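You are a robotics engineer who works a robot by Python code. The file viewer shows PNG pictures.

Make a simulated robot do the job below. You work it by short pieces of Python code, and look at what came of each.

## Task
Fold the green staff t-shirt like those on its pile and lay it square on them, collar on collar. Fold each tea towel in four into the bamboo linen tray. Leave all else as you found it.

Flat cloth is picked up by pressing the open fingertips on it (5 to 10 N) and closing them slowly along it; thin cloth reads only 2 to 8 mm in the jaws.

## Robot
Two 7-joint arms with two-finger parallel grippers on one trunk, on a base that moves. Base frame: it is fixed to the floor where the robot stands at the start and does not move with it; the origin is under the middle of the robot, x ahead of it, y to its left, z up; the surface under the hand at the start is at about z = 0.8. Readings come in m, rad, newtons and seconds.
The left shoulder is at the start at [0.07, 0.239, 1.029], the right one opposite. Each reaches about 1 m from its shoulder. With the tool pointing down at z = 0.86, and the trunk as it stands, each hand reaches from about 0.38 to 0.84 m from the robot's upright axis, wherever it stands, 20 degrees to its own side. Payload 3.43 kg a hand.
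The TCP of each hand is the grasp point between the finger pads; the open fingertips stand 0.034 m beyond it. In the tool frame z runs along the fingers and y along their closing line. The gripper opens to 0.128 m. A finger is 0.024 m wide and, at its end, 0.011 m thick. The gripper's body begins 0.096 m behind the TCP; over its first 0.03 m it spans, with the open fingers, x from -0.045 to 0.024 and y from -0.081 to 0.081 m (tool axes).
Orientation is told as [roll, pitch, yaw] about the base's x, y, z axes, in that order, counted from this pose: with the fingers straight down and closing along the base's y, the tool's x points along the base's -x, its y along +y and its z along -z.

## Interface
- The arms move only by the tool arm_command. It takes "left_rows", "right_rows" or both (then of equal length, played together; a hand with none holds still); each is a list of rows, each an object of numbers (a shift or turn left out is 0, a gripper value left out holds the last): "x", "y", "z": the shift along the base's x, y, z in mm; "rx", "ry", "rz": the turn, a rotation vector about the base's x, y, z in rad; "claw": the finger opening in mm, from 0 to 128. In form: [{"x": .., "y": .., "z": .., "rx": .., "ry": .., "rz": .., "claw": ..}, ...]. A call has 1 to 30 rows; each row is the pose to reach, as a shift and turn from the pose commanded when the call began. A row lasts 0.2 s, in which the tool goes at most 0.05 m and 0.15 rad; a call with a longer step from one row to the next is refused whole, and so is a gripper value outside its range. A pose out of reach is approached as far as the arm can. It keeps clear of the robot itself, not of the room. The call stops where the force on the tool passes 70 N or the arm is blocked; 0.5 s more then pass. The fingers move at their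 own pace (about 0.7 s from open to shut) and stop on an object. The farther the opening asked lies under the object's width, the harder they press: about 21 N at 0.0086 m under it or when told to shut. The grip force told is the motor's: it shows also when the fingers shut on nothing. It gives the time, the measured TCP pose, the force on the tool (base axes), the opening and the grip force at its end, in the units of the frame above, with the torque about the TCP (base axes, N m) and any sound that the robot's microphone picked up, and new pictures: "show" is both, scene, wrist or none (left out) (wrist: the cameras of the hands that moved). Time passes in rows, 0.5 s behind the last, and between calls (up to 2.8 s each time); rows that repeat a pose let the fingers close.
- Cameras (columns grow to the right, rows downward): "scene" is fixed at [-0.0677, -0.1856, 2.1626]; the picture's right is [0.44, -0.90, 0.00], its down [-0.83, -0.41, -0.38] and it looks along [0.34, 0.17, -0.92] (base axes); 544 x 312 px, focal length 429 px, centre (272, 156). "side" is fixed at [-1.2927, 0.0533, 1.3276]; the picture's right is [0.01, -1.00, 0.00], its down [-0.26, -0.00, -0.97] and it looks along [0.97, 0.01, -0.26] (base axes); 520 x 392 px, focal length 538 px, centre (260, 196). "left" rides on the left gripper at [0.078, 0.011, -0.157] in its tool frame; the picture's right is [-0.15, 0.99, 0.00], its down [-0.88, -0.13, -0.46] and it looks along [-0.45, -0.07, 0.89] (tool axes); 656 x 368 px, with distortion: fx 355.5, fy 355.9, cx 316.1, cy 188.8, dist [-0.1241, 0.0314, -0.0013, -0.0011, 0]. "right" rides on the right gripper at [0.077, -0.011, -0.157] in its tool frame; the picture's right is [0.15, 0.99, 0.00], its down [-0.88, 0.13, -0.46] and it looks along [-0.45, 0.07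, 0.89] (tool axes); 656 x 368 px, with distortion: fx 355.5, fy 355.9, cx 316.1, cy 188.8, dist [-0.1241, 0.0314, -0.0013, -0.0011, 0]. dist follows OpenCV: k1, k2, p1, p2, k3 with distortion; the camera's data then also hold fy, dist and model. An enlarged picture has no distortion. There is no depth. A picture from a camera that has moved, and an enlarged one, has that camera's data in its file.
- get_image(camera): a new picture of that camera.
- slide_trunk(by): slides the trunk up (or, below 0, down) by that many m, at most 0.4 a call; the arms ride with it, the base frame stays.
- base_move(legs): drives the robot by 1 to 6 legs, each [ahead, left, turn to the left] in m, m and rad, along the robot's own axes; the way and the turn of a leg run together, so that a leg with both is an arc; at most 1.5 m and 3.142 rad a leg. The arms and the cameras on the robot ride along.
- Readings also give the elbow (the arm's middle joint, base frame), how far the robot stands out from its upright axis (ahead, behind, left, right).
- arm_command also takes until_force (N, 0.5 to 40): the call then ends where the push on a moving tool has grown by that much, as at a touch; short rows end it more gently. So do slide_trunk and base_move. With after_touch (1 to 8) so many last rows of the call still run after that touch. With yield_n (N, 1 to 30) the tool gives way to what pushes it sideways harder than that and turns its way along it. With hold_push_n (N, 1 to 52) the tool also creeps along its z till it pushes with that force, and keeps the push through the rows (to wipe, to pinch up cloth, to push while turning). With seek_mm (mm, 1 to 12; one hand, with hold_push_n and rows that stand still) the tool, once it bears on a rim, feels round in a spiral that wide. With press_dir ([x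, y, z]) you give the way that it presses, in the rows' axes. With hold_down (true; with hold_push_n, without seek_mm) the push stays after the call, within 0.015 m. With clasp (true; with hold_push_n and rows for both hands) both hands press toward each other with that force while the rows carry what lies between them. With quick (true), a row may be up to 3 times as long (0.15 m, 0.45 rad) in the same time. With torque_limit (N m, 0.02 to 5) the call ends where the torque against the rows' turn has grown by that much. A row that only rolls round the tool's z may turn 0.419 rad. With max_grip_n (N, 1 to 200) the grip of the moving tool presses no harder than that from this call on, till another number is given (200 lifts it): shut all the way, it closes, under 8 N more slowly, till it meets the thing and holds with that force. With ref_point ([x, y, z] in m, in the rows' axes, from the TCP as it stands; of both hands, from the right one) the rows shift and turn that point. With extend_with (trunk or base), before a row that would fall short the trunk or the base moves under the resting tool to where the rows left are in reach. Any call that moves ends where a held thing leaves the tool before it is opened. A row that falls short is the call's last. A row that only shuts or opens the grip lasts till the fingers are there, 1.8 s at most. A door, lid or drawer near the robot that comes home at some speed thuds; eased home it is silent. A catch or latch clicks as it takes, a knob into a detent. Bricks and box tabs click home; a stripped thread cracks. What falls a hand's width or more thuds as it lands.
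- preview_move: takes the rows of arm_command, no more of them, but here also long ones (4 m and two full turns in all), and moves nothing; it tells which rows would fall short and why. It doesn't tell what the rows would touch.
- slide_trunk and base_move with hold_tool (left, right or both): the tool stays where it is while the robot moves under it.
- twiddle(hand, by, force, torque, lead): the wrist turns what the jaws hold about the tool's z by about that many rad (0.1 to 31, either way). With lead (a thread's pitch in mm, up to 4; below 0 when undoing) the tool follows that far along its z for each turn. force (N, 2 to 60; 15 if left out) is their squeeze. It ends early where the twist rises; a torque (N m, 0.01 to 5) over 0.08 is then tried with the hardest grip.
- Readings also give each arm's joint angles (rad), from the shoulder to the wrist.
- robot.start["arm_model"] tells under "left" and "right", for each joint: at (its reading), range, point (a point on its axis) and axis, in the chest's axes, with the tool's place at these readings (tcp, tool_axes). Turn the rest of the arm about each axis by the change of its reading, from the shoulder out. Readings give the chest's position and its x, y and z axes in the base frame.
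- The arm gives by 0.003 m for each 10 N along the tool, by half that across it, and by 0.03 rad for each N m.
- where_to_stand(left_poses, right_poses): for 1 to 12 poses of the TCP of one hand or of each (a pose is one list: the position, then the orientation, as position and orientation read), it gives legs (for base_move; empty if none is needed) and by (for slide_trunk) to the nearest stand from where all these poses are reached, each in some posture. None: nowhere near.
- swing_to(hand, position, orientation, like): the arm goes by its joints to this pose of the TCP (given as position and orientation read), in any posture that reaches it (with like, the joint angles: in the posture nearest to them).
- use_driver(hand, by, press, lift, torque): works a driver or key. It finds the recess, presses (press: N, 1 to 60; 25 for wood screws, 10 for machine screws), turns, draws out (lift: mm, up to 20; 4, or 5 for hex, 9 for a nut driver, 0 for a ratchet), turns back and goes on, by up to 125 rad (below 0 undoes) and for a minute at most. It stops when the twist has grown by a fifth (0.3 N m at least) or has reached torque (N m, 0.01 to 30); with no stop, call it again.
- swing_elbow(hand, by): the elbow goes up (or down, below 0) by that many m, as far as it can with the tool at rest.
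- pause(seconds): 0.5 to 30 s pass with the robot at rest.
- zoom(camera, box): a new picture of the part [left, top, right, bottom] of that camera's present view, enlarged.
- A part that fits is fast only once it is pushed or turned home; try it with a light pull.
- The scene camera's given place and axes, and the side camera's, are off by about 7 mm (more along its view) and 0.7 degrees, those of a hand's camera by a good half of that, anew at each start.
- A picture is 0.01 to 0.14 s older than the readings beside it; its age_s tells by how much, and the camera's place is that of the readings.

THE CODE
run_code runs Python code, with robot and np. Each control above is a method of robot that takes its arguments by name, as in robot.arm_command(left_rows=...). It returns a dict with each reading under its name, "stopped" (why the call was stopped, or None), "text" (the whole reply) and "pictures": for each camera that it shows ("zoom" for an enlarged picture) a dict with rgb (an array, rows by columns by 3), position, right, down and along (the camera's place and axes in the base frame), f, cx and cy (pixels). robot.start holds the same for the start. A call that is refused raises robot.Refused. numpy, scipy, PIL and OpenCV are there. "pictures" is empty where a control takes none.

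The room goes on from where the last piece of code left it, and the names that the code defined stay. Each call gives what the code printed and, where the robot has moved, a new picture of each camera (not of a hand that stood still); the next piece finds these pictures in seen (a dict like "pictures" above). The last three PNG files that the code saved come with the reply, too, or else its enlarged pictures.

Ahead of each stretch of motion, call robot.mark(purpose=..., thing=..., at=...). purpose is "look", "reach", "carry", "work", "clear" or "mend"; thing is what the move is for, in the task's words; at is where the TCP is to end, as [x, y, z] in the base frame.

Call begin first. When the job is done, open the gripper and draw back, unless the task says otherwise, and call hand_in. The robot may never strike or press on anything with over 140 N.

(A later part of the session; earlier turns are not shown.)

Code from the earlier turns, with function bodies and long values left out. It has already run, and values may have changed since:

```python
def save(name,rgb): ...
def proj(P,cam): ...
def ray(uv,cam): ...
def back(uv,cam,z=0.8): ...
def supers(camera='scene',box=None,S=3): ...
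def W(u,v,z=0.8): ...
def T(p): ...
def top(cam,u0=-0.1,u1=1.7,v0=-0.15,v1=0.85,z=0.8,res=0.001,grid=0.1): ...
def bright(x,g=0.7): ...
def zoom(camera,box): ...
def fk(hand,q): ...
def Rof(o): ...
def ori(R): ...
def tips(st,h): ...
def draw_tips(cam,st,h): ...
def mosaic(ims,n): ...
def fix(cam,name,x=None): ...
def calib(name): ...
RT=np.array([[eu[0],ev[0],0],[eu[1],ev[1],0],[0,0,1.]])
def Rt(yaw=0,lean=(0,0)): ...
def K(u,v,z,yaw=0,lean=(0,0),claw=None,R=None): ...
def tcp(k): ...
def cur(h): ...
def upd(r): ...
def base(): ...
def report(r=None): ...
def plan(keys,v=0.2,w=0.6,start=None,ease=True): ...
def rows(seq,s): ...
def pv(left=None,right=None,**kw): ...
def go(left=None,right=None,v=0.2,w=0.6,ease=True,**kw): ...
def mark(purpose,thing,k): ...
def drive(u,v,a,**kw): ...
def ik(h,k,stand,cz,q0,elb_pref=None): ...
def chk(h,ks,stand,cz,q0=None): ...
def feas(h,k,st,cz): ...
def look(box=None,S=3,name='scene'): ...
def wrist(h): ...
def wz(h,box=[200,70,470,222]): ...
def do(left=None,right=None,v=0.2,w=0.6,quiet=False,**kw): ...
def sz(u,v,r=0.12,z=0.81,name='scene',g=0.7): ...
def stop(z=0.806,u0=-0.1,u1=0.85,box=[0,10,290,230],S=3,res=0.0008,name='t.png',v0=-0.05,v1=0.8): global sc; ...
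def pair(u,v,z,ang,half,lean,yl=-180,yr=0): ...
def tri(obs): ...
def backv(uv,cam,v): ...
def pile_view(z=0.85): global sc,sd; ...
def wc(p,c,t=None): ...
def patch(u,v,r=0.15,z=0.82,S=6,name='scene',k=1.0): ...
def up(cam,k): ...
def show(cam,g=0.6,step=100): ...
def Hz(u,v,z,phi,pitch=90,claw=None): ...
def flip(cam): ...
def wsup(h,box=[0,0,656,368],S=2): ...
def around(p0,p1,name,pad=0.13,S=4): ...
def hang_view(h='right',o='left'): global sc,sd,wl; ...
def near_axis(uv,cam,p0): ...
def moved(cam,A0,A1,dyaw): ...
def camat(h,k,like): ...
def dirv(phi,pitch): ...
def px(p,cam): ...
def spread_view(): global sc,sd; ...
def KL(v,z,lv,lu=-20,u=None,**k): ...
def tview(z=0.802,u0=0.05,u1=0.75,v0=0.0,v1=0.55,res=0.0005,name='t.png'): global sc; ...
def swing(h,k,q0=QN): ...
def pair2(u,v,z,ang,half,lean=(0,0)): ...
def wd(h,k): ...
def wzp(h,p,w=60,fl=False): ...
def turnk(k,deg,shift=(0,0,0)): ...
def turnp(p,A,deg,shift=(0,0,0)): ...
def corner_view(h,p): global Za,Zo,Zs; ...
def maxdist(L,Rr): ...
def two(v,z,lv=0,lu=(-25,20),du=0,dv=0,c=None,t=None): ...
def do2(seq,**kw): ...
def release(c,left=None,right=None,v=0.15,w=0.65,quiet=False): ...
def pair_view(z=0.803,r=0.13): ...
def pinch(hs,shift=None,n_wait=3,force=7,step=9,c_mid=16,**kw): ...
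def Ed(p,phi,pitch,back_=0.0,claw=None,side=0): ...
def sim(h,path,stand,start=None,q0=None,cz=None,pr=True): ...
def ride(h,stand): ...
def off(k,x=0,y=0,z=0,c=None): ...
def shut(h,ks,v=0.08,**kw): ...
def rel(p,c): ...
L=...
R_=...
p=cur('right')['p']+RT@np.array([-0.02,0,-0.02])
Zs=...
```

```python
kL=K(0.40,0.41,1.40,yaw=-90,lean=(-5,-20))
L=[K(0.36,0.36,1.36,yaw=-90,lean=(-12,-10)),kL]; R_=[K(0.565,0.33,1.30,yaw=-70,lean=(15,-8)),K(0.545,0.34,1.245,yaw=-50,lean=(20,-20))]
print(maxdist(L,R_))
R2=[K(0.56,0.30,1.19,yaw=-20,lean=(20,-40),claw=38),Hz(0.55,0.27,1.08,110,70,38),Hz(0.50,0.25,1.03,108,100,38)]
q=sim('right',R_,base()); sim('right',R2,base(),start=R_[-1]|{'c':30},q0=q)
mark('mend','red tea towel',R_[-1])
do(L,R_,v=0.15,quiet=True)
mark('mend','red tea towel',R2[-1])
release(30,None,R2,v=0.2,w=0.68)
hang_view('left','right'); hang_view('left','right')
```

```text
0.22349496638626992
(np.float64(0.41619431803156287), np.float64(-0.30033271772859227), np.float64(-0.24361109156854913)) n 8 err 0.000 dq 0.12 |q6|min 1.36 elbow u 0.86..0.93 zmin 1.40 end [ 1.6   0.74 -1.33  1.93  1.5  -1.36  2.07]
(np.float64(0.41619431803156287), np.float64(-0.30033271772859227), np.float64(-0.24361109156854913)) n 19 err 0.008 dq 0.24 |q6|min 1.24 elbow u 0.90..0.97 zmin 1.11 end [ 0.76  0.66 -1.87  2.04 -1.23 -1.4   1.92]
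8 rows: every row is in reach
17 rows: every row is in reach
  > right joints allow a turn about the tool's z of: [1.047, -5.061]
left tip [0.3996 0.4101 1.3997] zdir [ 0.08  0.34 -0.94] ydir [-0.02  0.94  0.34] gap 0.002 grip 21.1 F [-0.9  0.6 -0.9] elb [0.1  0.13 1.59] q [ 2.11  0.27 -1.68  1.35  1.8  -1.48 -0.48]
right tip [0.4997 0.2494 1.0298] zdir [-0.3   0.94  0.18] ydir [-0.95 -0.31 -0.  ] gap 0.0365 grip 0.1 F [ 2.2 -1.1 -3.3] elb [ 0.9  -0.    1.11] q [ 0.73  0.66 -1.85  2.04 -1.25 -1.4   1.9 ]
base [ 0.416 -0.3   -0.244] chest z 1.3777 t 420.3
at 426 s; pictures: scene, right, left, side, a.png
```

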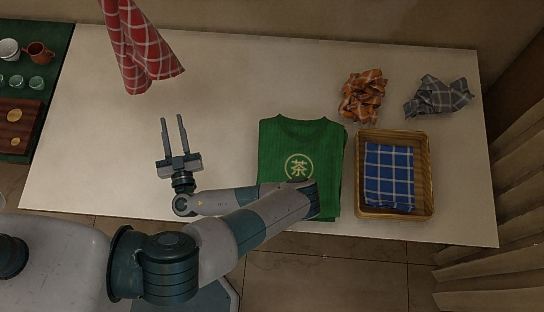

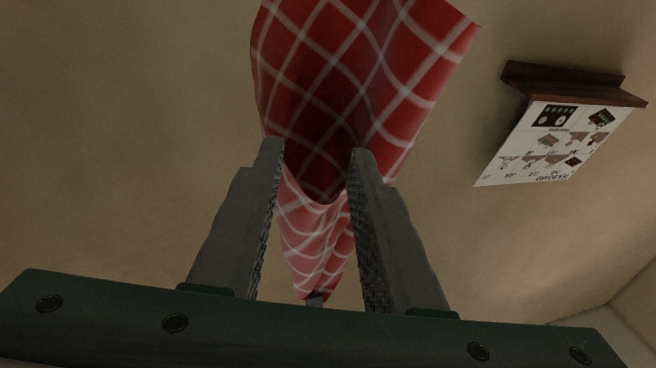

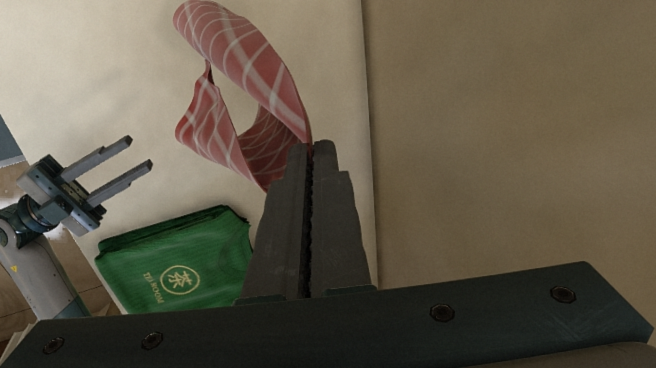

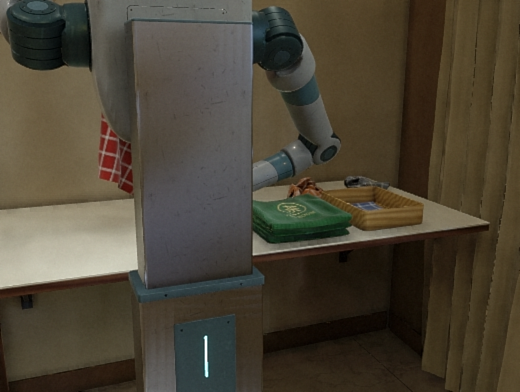

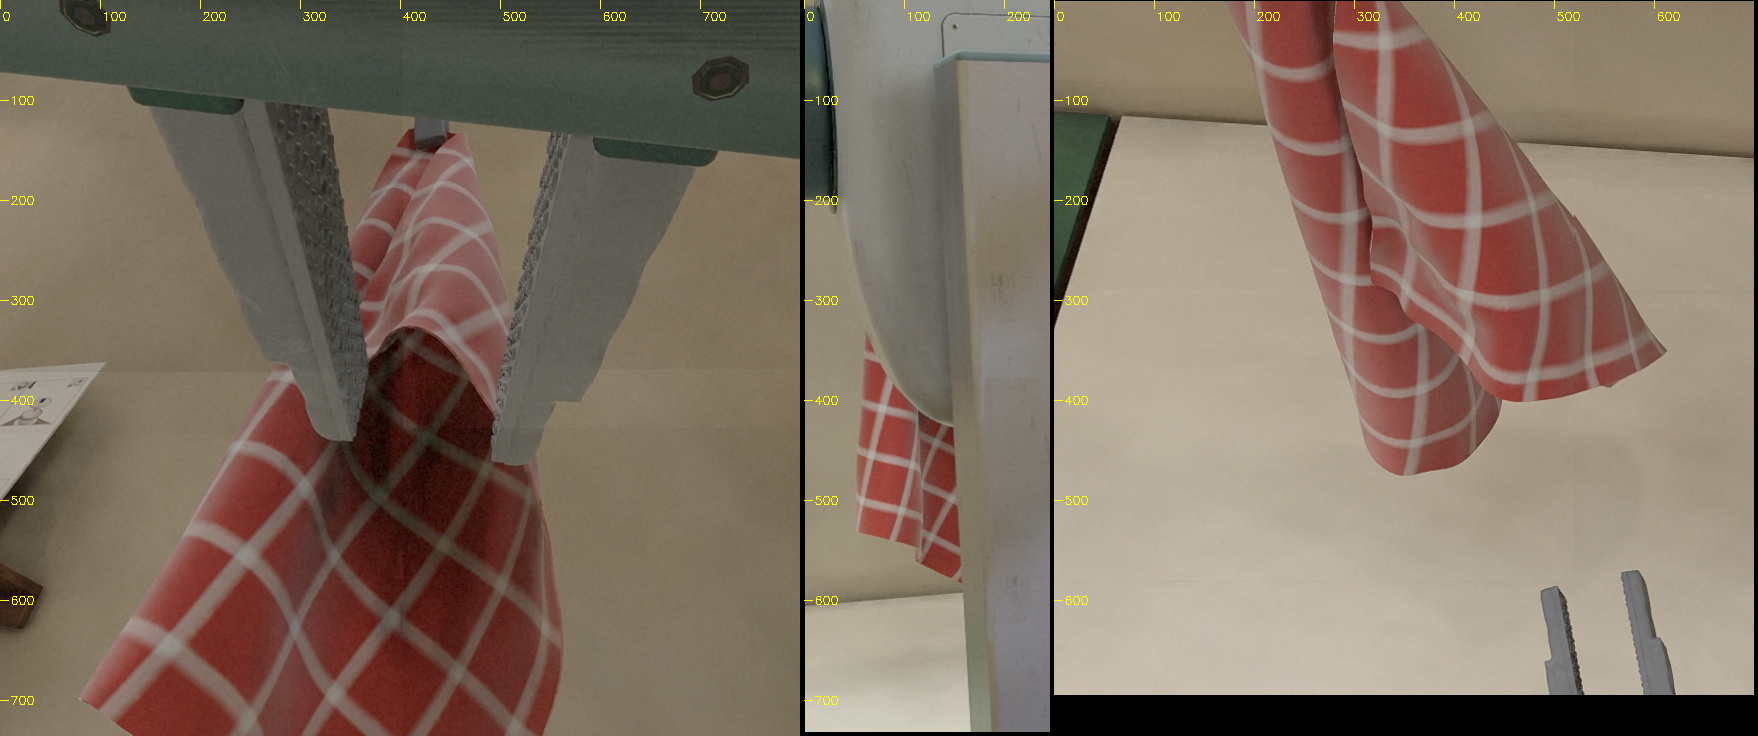

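```python
for i in range(2):
    wr=flip(wsup('right',[240,0,490,310],S=4)); wl=wsup('left',[160,0,330,200],S=5); sc=look(box=[90,0,200,105],S=6)
save('a.png',show(wr,0.55)); save('b.png',show(wl,0.55)); save('c.png',show(up(sc,1.5),0.6))
```

```text
at 426 s; pictures: a.png, b.png, c.png
```

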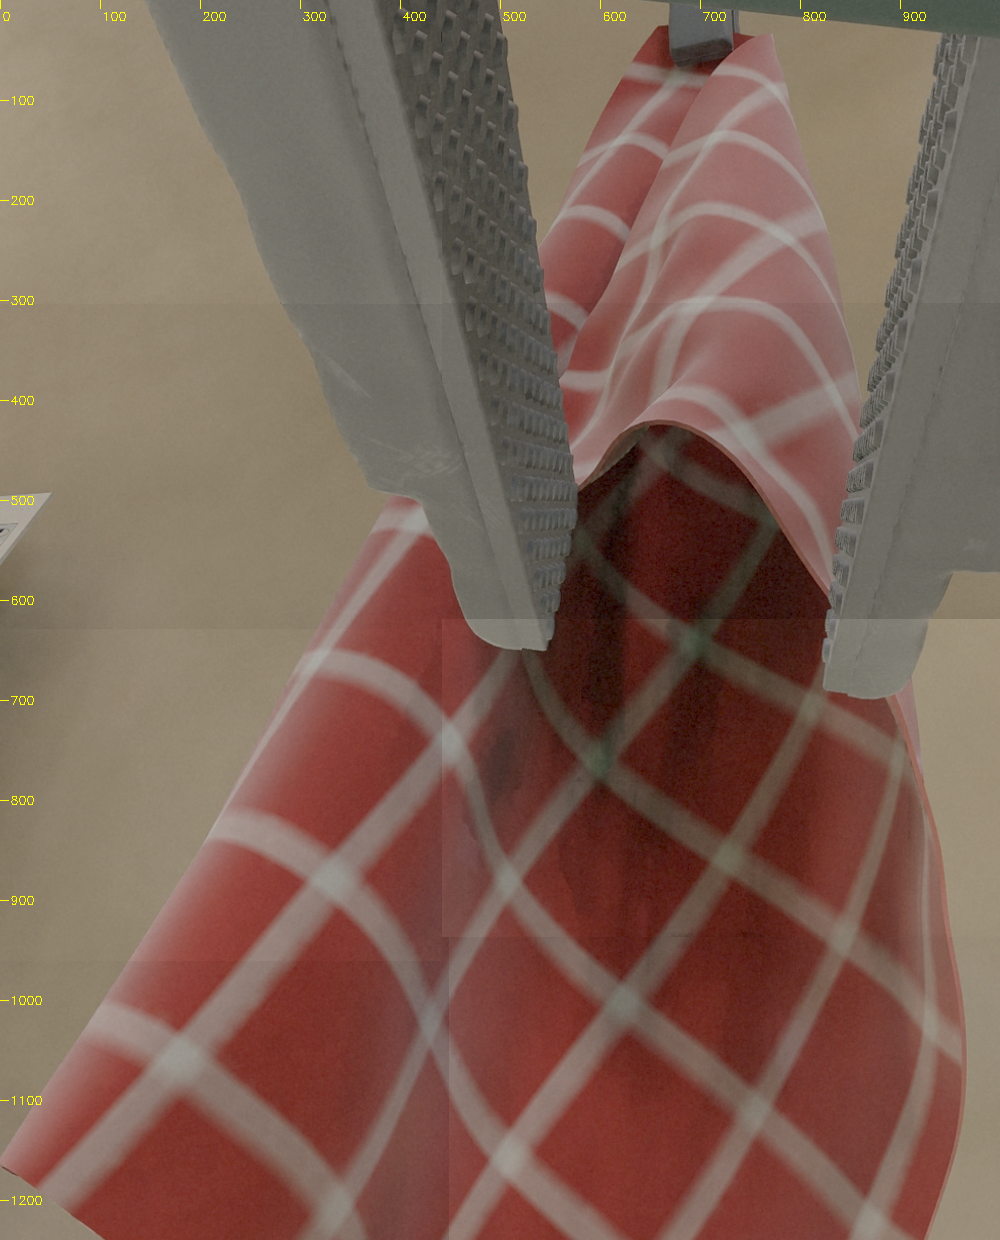

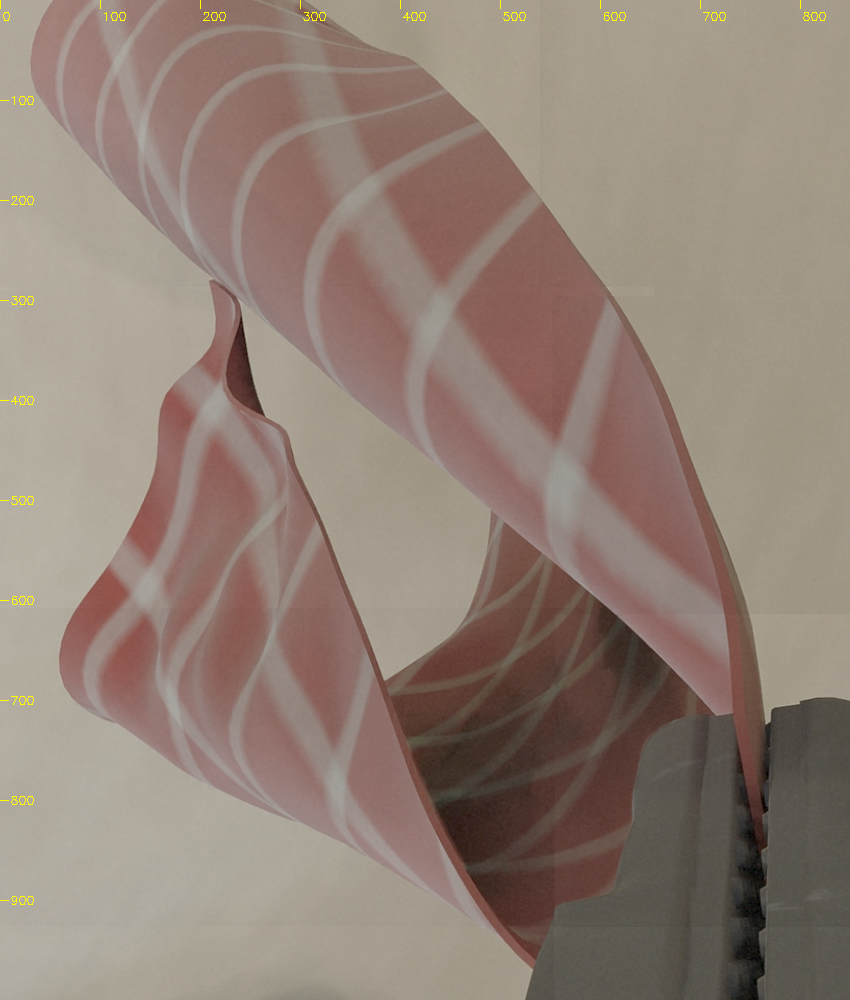

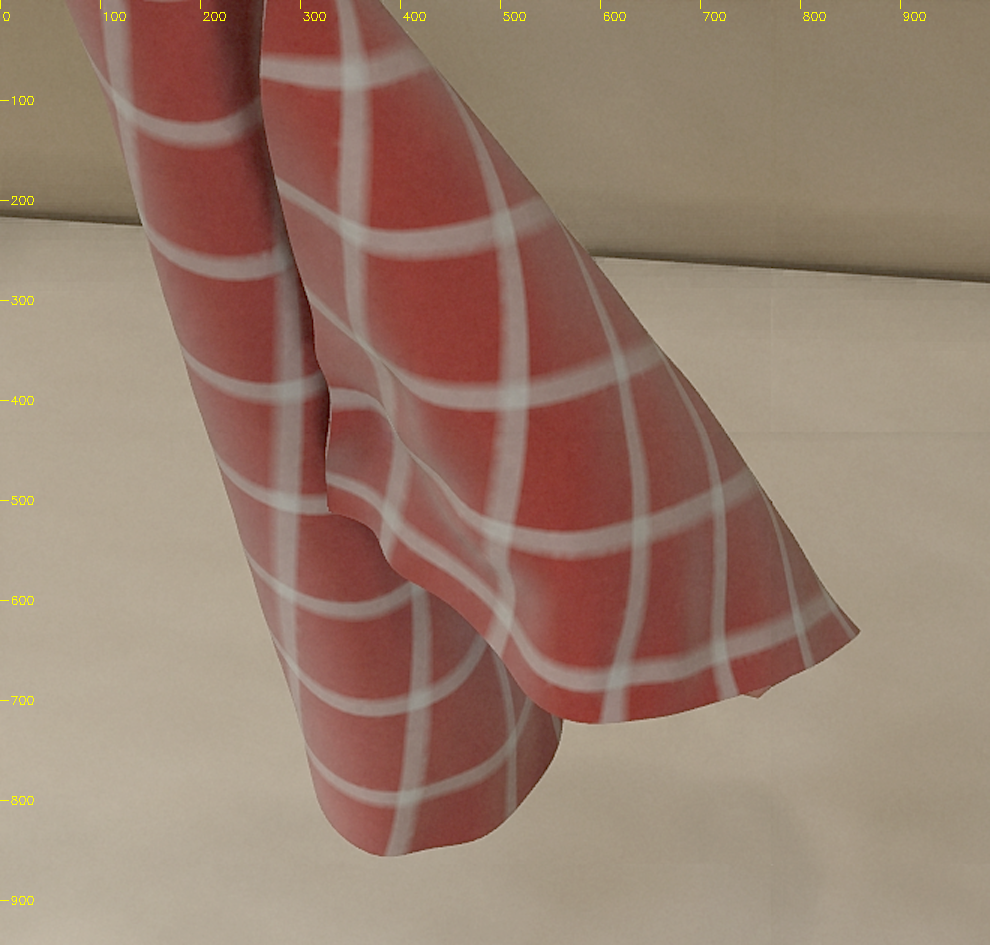

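```python
pts={}
for n,a,b in [('corner',(211,282),(328,511)),('x1',(215,408),(390,520)),('x2',(148,592),(507,620)),('s1end',(178,378),(403,572)),('s7end',(238,310),(328,480)),('s6end',(275,422),(330,397)),('s2end',(120,543),(518,680))]:
    p,e=tri([(np.array(a),wl),(np.array(b)/1.5,sc)]); pts[n]=p; print(n,T(p).round(3),e,px(p,wr))
print(np.linalg.norm(pts['corner']-cur('left')['p']))
```

```text
corner [0.374 0.375 1.14 ] [array([3.2, 2.1]), array([-1.2,  0.8])] (np.int64(454), np.int64(540))
x1 [0.398 0.367 1.148] [array([2.2, 1.3]), array([-0.7,  0.5])] (np.int64(530), np.int64(495))
x2 [0.438 0.34  1.138] [array([1.4, 0.7]), array([-0.5,  0.3])] (np.int64(627), np.int64(453))
s1end [0.396 0.362 1.126] [array([6.3, 3.9]), array([-2.5,  1.9])] (np.int64(496), np.int64(552))
s7end [0.378 0.378 1.153] [array([0.9, 0.6]), array([-0.2,  0.1])] (np.int64(483), np.int64(508))
s6end [0.393 0.377 1.198] [array([3.1, 1.8]), array([-1. ,  0.8])] (np.int64(560), np.int64(387))
s2end [0.434 0.337 1.108] [array([2.7, 1.5]), array([-1. ,  0.8])] (np.int64(583), np.int64(542))
0.26349585980355944
at 426 s; pictures: none, as the robot has not moved
```

```python
L=[K(0.39,0.395,1.395,yaw=-45,lean=(4,-14)),K(0.38,0.385,1.39,yaw=0,lean=(7,-5)),K(0.38,0.38,1.385,yaw=42,lean=(6,0))]
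R_=[Hz(0.50,0.25,1.03,109,100,36),Hz(0.495,0.25,1.032,110,100,36),Hz(0.49,0.25,1.035,111,100,36)]
sim('left',L,base())
mark('work','red tea towel',L[-1])
do(L,None,v=0.2,w=0.65)
hang_view('left','right'); hang_view('left','right')
```

```text
(np.float64(0.41619431803156287), np.float64(-0.30033271772859227), np.float64(-0.24361109156854913)) n 21 err 0.000 dq 0.11 |q6|min 1.48 elbow u 0.10..0.18 zmin 1.59 end [ 2.15  0.07 -1.96  0.96  2.17 -1.73  1.54]
19 rows: every row is in reach
  > left joints allow a turn about the tool's z of: [4.538, -1.571]
left tip [0.3803 0.3803 1.3852] zdir [-0.11  0.   -0.99] ydir [-0.74 -0.67  0.08] gap 0.002 grip 20.7 F [ 0.1 -0.1 -0.2] elb [0.18 0.13 1.61] q [ 2.18  0.07 -1.97  1.    2.18 -1.72  1.55]
right tip [0.4999 0.2493 1.0297] zdir [-0.3   0.94  0.18] ydir [-0.95 -0.31 -0.  ] gap 0.0365 grip 0.2 F [ 1.9 -1.2 -3.9] elb [ 0.9  -0.    1.11] q [ 0.73  0.66 -1.85  2.05 -1.25 -1.4   1.9 ]
base [ 0.416 -0.3   -0.244] chest z 1.3774 t 430.0
at 435 s; pictures: scene, left, side, a.png
```

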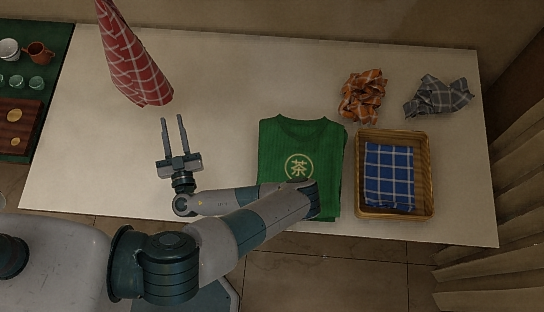

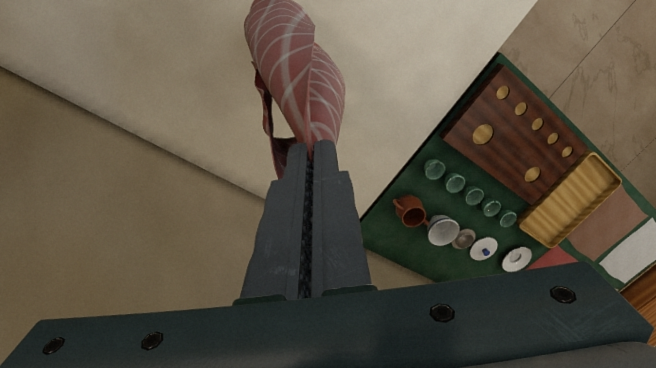

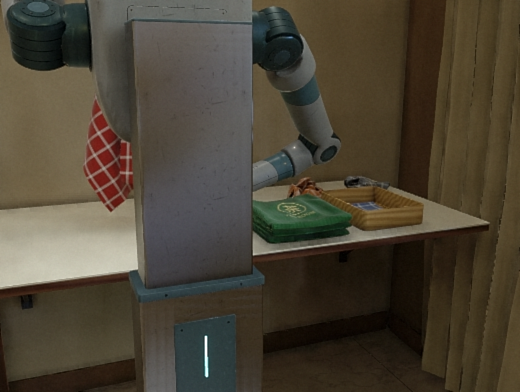

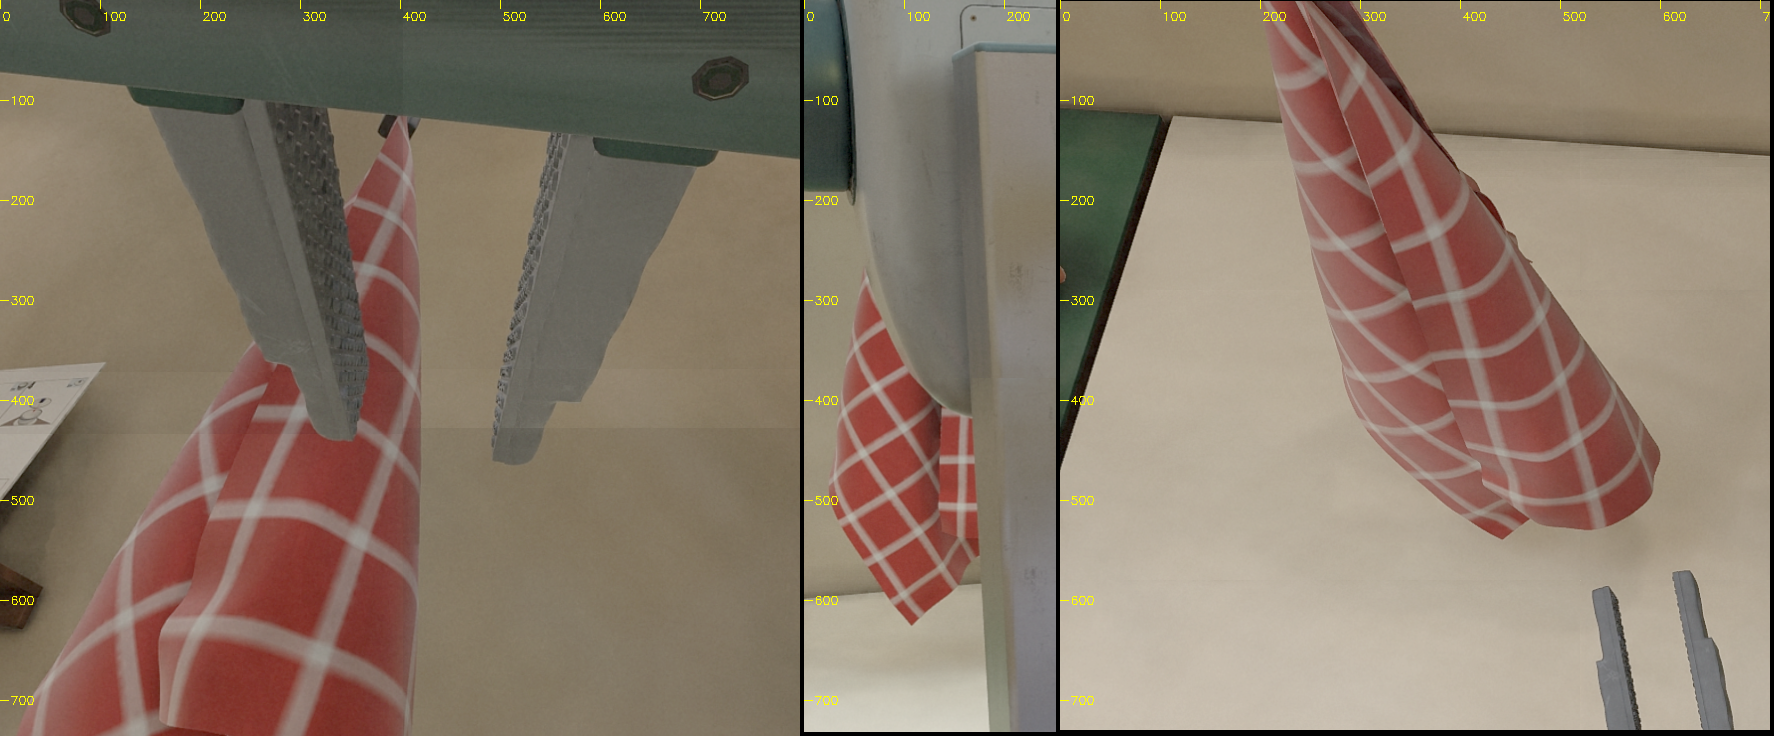

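```python
for i in range(2):
    wl=wsup('left',[230,0,360,190],S=6); sc=look(box=[100,0,190,115],S=6)
save('b.png',show(wl,0.5)); save('c.png',show(up(sc,2),0.6))
```

```text
at 435 s; pictures: b.png, c.png
```

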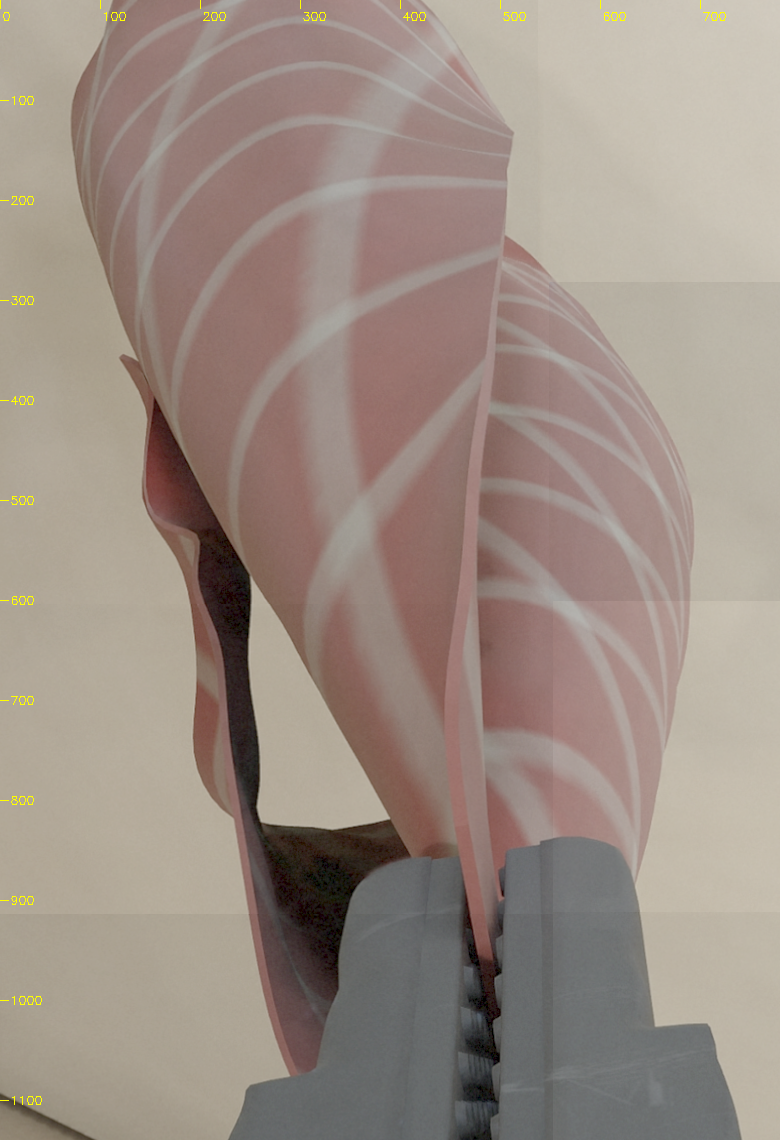

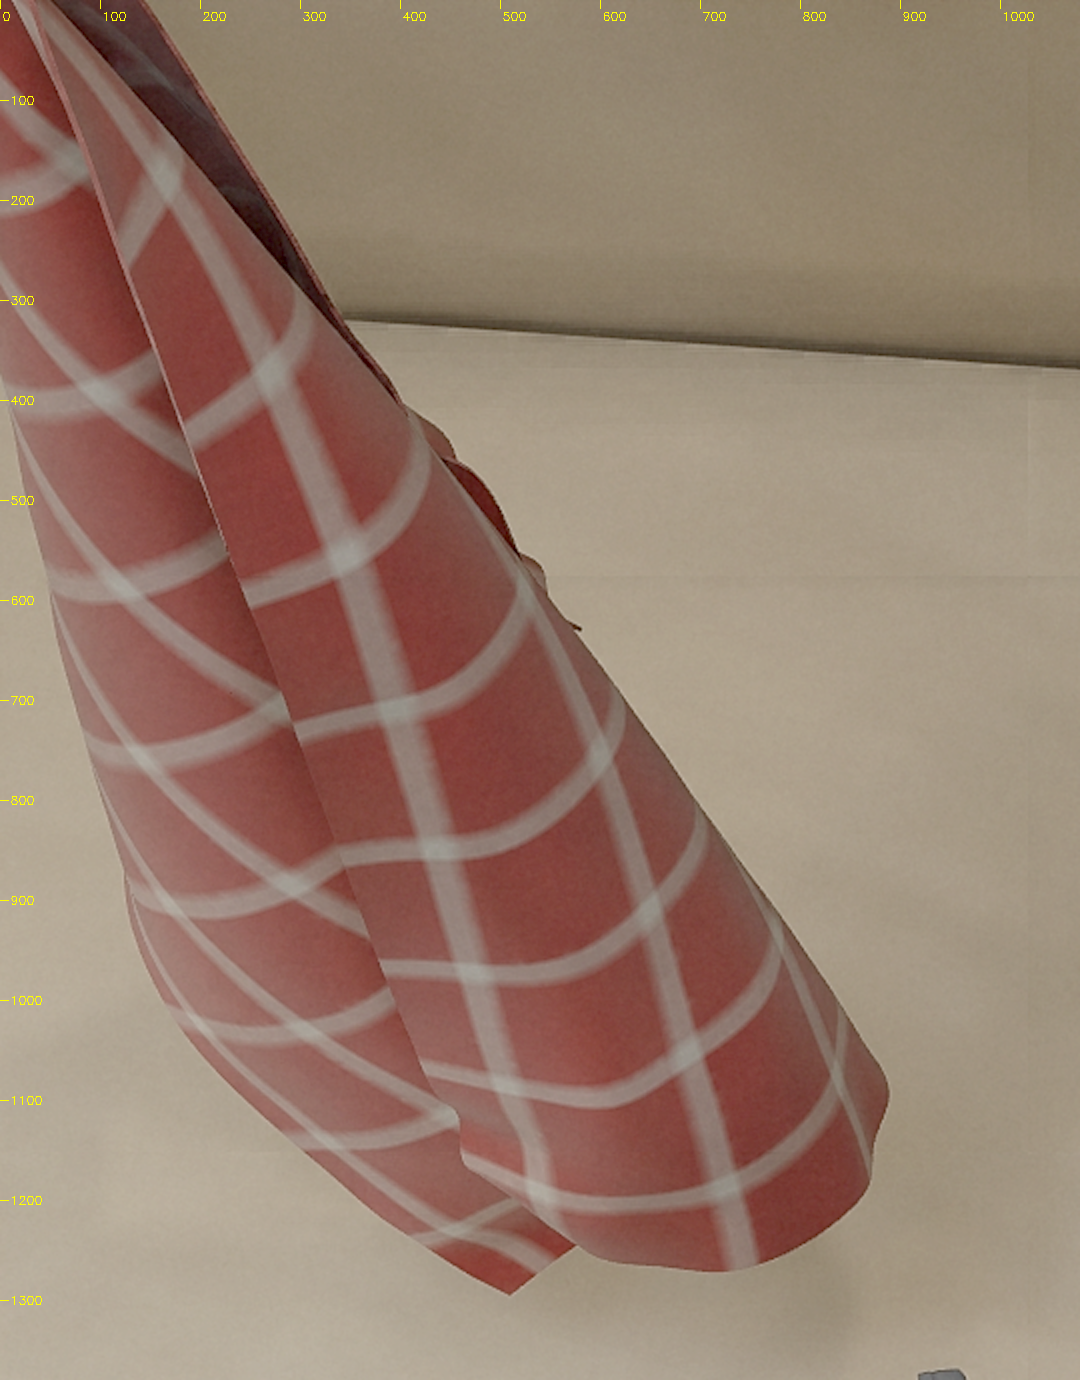

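```python
pts={}
for n,a,b in [('corner',(122,357),(581,629)),('s6',(195,535),(445,459)),('bump',(145,490),(500,500)),('b2',(225,810),(545,590))]:
    p,e=tri([(np.array(a),wl),(np.array(b)/2,sc)]); pts[n]=p; print(n,T(p).round(3),e)
for z in (1.12,1.15,1.18): 
    print(z,[T(back(np.array(a),wl,z)).round(3)[:2].tolist() for a in [(122,357),(152,400),(145,490),(195,535),(245,570),(258,810),(225,810)]])
print('roll sil',[(z,T(back(np.array(a),wl,z)).round(3)[:2].tolist()) for z,a in [(1.26,(310,660)),(1.21,(238,545)),(1.16,(180,440)),(1.11,(150,380)),(1.06,(110,270)),(1.0,(80,180))]])
print('rollx',[T(tri([(np.array(a),wl),(np.array(b)/2,sc)])[0]).round(3) for a,b in [((145,280),(530,592)),((152,165),(602,752))]],[tri([(np.array(a),wl),(np.array(b)/2,sc)])[1] for a,b in [((145,280),(530,592)),((152,165),(602,752))]])
```

```text
corner [0.43  0.402 1.13 ] [array([-0.1,  0.1]), array([ 0.1, -0.1])]
s6 [0.407 0.414 1.176] [array([-7.9,  0.8]), array([-2.6,  1.3])]
bump [0.417 0.415 1.161] [array([-2.3,  0.4]), array([-0.7,  0.3])]
b2 [0.336 0.545 0.938] [array([-11.5,   1.2]), array([-5.4,  2.8])]
1.12 [[0.43, 0.404], [0.421, 0.408], [0.414, 0.425], [0.4, 0.427], [0.388, 0.428], [0.359, 0.473], [0.365, 0.477]]
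1.15 [[0.431, 0.398], [0.422, 0.402], [0.416, 0.417], [0.403, 0.42], [0.392, 0.42], [0.364, 0.462], [0.37, 0.466]]
1.18 [[0.432, 0.392], [0.424, 0.396], [0.418, 0.41], [0.406, 0.412], [0.395, 0.413], [0.37, 0.452], [0.375, 0.455]]
roll sil [(1.26, [0.391, 0.399]), (1.21, [0.402, 0.402]), (1.16, [0.415, 0.403]), (1.11, [0.423, 0.407]), (1.06, [0.439, 0.401]), (1.0, [0.454, 0.397])]
rollx [array([0.435, 0.38 , 1.175]), array([0.442, 0.369, 1.128])] [[array([-2. ,  0.3]), array([-0.5,  0.2])], [array([ 1.6, -0. ]), array([ 0.7, -0.4])]]
at 435 s; pictures: none, as the robot has not moved
```

```python
A=cur('left')['p']; kL=turnk(cur('left'),-45); pc=turnp(pts['corner'],A,-45); print(T(pc))
kR=Hz(0.462,0.285,1.135,115,102,34)
sim('right',[kR],base())
mark('reach','red tea towel',Hz(0.425,0.38,1.145,115,102))
do([kL],[kR],v=0.15,w=0.55)
for i in range(2):
    wr=flip(wsup('right',[250,40,410,290],S=5)); wl=wsup('left',[230,0,360,190],S=6); sc=look(box=[100,0,190,115],S=6)
save('a.png',show(wr,0.5)); save('b.png',show(wl,0.5)); save('c.png',show(up(sc,2),0.6)); print(px(pc,wr),px(pc,wl),2*np.array(px(pc,sc)))
```

```text
[0.43108854 0.36043004 1.1296091 ]
(np.float64(0.41619431803156287), np.float64(-0.30033271772859227), np.float64(-0.24361109156854913)) n 4 err 0.000 dq 0.07 |q6|min 1.25 elbow u 0.90..0.90 zmin 1.12 end [ 0.93  0.67 -1.8   2.18 -1.06 -1.25  1.83]
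9 rows: every row is in reach
  > left joints allow a turn about the tool's z of: [3.84, -2.443]
  > right joints allow a turn about the tool's z of: [3.84, -5.236]
left tip [0.3808 0.3798 1.3851] zdir [-0.08  0.07 -0.99] ydir [-1.    0.04  0.08] gap 0.002 grip 20.9 F [-0.3  0.2 -0.7] elb [0.15 0.13 1.6 ] q [ 2.15  0.14 -1.84  1.12  2.05 -1.69  0.87]
right tip [0.4619 0.2856 1.1353] zdir [-0.42  0.88  0.21] ydir [-0.9  -0.43  0.  ] gap 0.0335 grip 0.1 F [ 1.9 -1.2 -3.8] elb [0.9  0.04 1.16] q [ 0.92  0.68 -1.79  2.2  -1.08 -1.25  1.82]
base [ 0.416 -0.3   -0.244] chest z 1.3776 t 438.0
(np.int64(474), np.int64(1000)) (np.int64(127), np.int64(365)) [552 774]
at 442 s; pictures: scene, right, left, side, a.png, b.png, c.png
```

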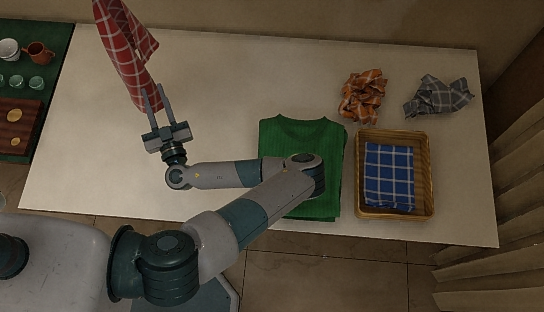

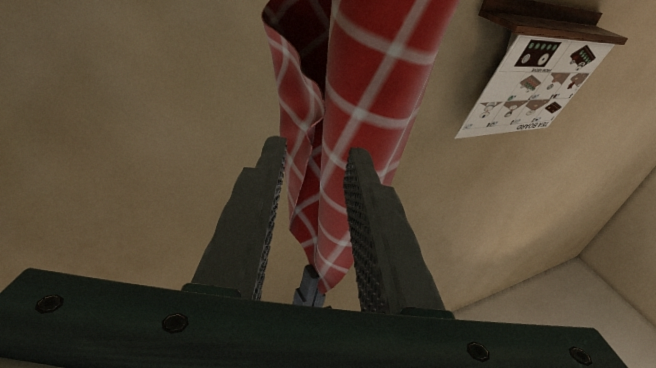

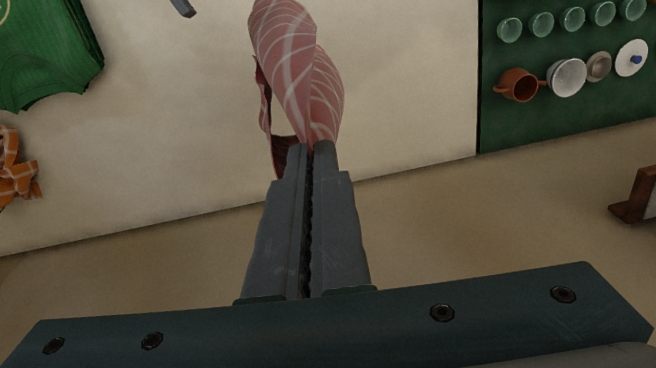

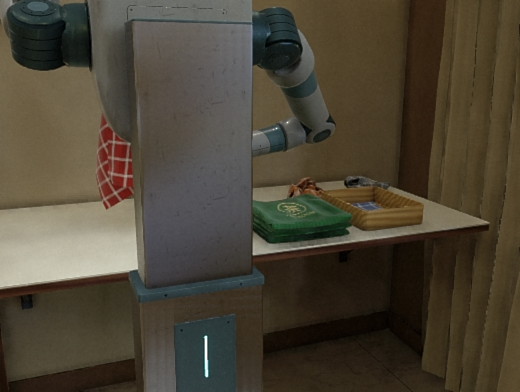

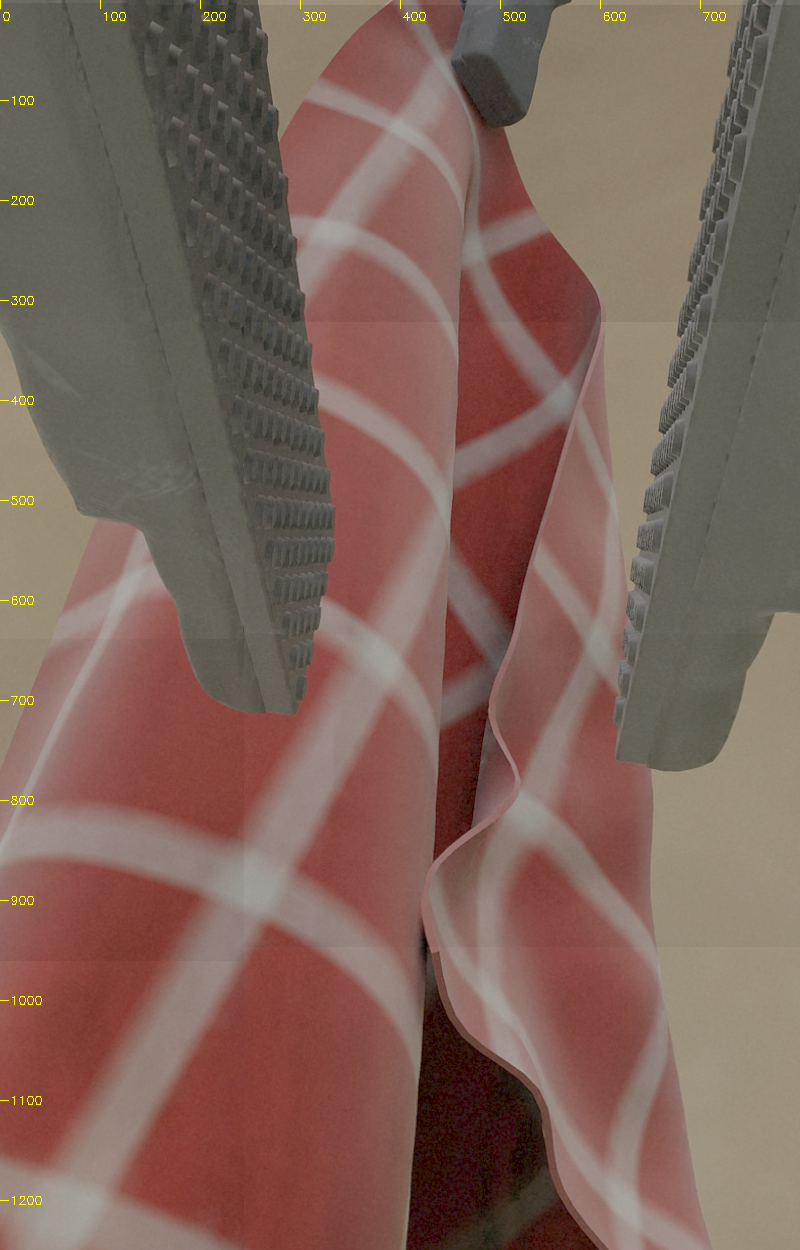

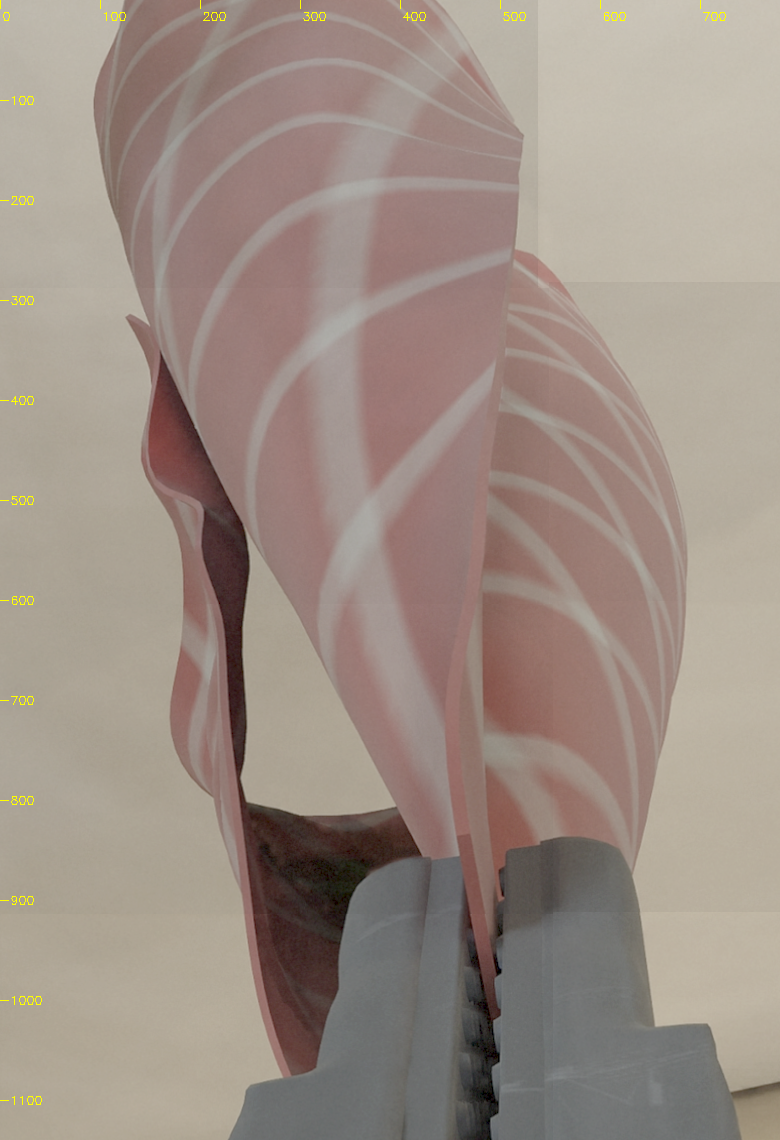

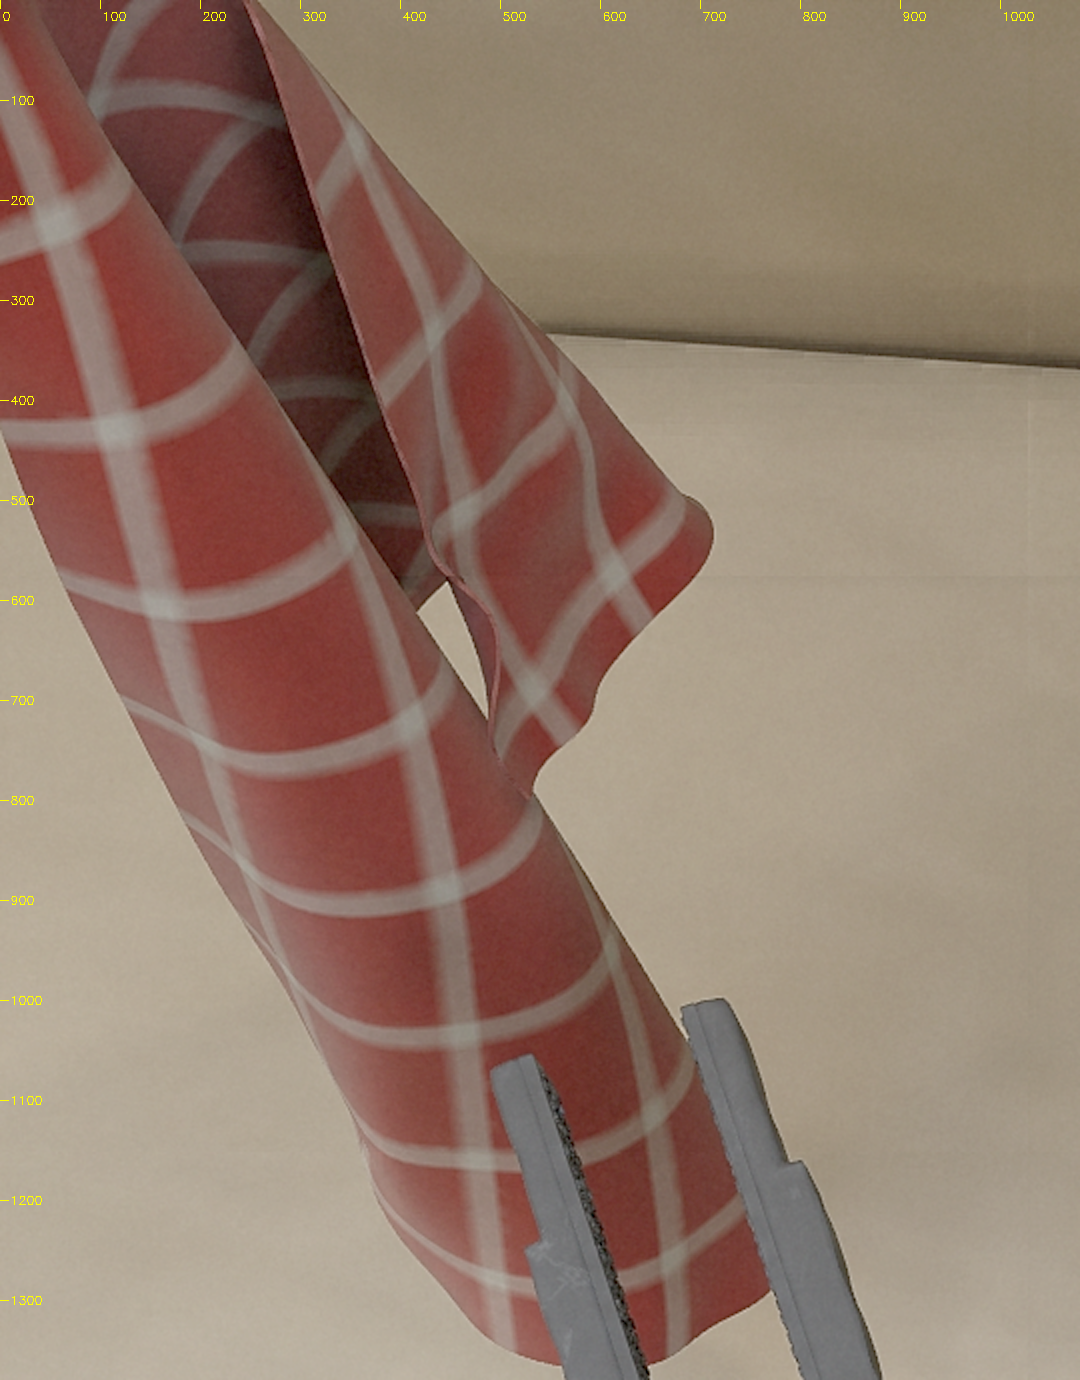

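```python
c=cur('right'); pts={}
for n,a,b in [('corner',(435,952),(530,798)),('s7',(428,880),(497,750)),('bump',(518,780),(497,630)),('s6',(492,705),(433,545)),('s5',(535,545),(378,395)),('s4',(585,380),(320,200)),('x1',(490,1000),(537,692)),('x6',(525,815),(463,520)),('x5',(600,650),(435,338)),('r5',(255,885),(415,720)),('r4',(385,665),(345,535)),('r6',(75,1210),(440,890))]:
    p,e=tri([(np.array(a),wr),(np.array(b)/2,sc)]); pts[n]=p; print(n,T(p).round(3),rel(p,c),np.round(e).tolist())
print(RT.T@c['R'])
for z in(1.13,1.16,1.19,1.22,1.25):
    pass
print([(T(back(np.array(a),wl,z)).round(3).tolist(),rel(back(np.array(a),wl,z),c).tolist()) for z,a in [(1.26,(320,660)),(1.21,(248,545)),(1.16,(195,430)),(1.13,(160,350))]])
```

```text
corner [0.429 0.351 1.133] [17.8  2.2 71.4] [[2.0, 0.0], [-0.0, 0.0]]
s7 [0.424 0.355 1.147] [ 5.2  5.2 79.4] [[3.0, 1.0], [-1.0, 0.0]]
bump [0.429 0.37  1.174] [-18.4  -5.8  96.5] [[1.0, 0.0], [-0.0, 0.0]]
s6 [0.418 0.377 1.195] [-36.8   0.8 111.6] [[3.0, 1.0], [-1.0, 0.0]]
s5 [0.418 0.385 1.238] [-77.8  -2.  127.9] [[2.0, 0.0], [-1.0, 0.0]]
s4 [0.419 0.394 1.291] [-128.4   -7.4  146.1] [[3.0, 0.0], [-1.0, 0.0]]
x1 [0.426 0.378 1.138] [18.3 -6.7 96.9] [[4.0, 1.0], [-1.0, 0.0]]
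x6 [0.419 0.394 1.182] [-21.1  -6.9 123.7] [[-1.0, -0.0], [0.0, -0.0]]
x5 [0.423 0.409 1.229] [-64.4 -17.2 144.8] [[-1.0, -0.0], [0.0, -0.0]]
r5 [0.398 0.357 1.148] [ 7.  27.3 92.5] [[41.0, 8.0], [-13.0, 6.0]]
r4 [0.399 0.372 1.202] [-43.3  19.9 116.4] [[12.0, 3.0], [-5.0, 2.0]]
r6 [0.39  0.345 1.092] [60.1 39.7 73.7] [[48.0, 9.0], [-12.0, 6.0]]
[[-0.09164054 -0.90431065 -0.41692237]
 [ 0.18810324 -0.42686685  0.88453483]
 [-0.9778646   0.0026348   0.20922208]]
[([0.4, 0.385, 1.26], [-97.5, 13.7, 140.3]), ([0.41, 0.379, 1.21], [-50.7, 7.0, 120.0]), ([0.419, 0.369, 1.16], [-4.4, 3.6, 97.2]), ([0.424, 0.359, 1.13], [22.5, 2.9, 79.7])]
at 442 s; pictures: none, as the robot has not moved
```

```python
c0=c
do(right=[off(c0,-12,-23,38),off(c0,-15,-24,72),off(c0,-15,-8,80)],v=0.07,quiet=True)
p=cur('right')['p']+cur('right')['R'][:,2]*0.012
for i in range(2): Za=wzp('right',p,130,True); Zs=sz(*T(p)[:2],r=0.11,z=p[2]); Zo=wzp('left',p,80)
save('a.png',mosaic([show(Za),show(Zs),show(Zo)],3))
```

```text
9 rows: every row is in reach
at 447 s; pictures: scene, right, side, a.png
```

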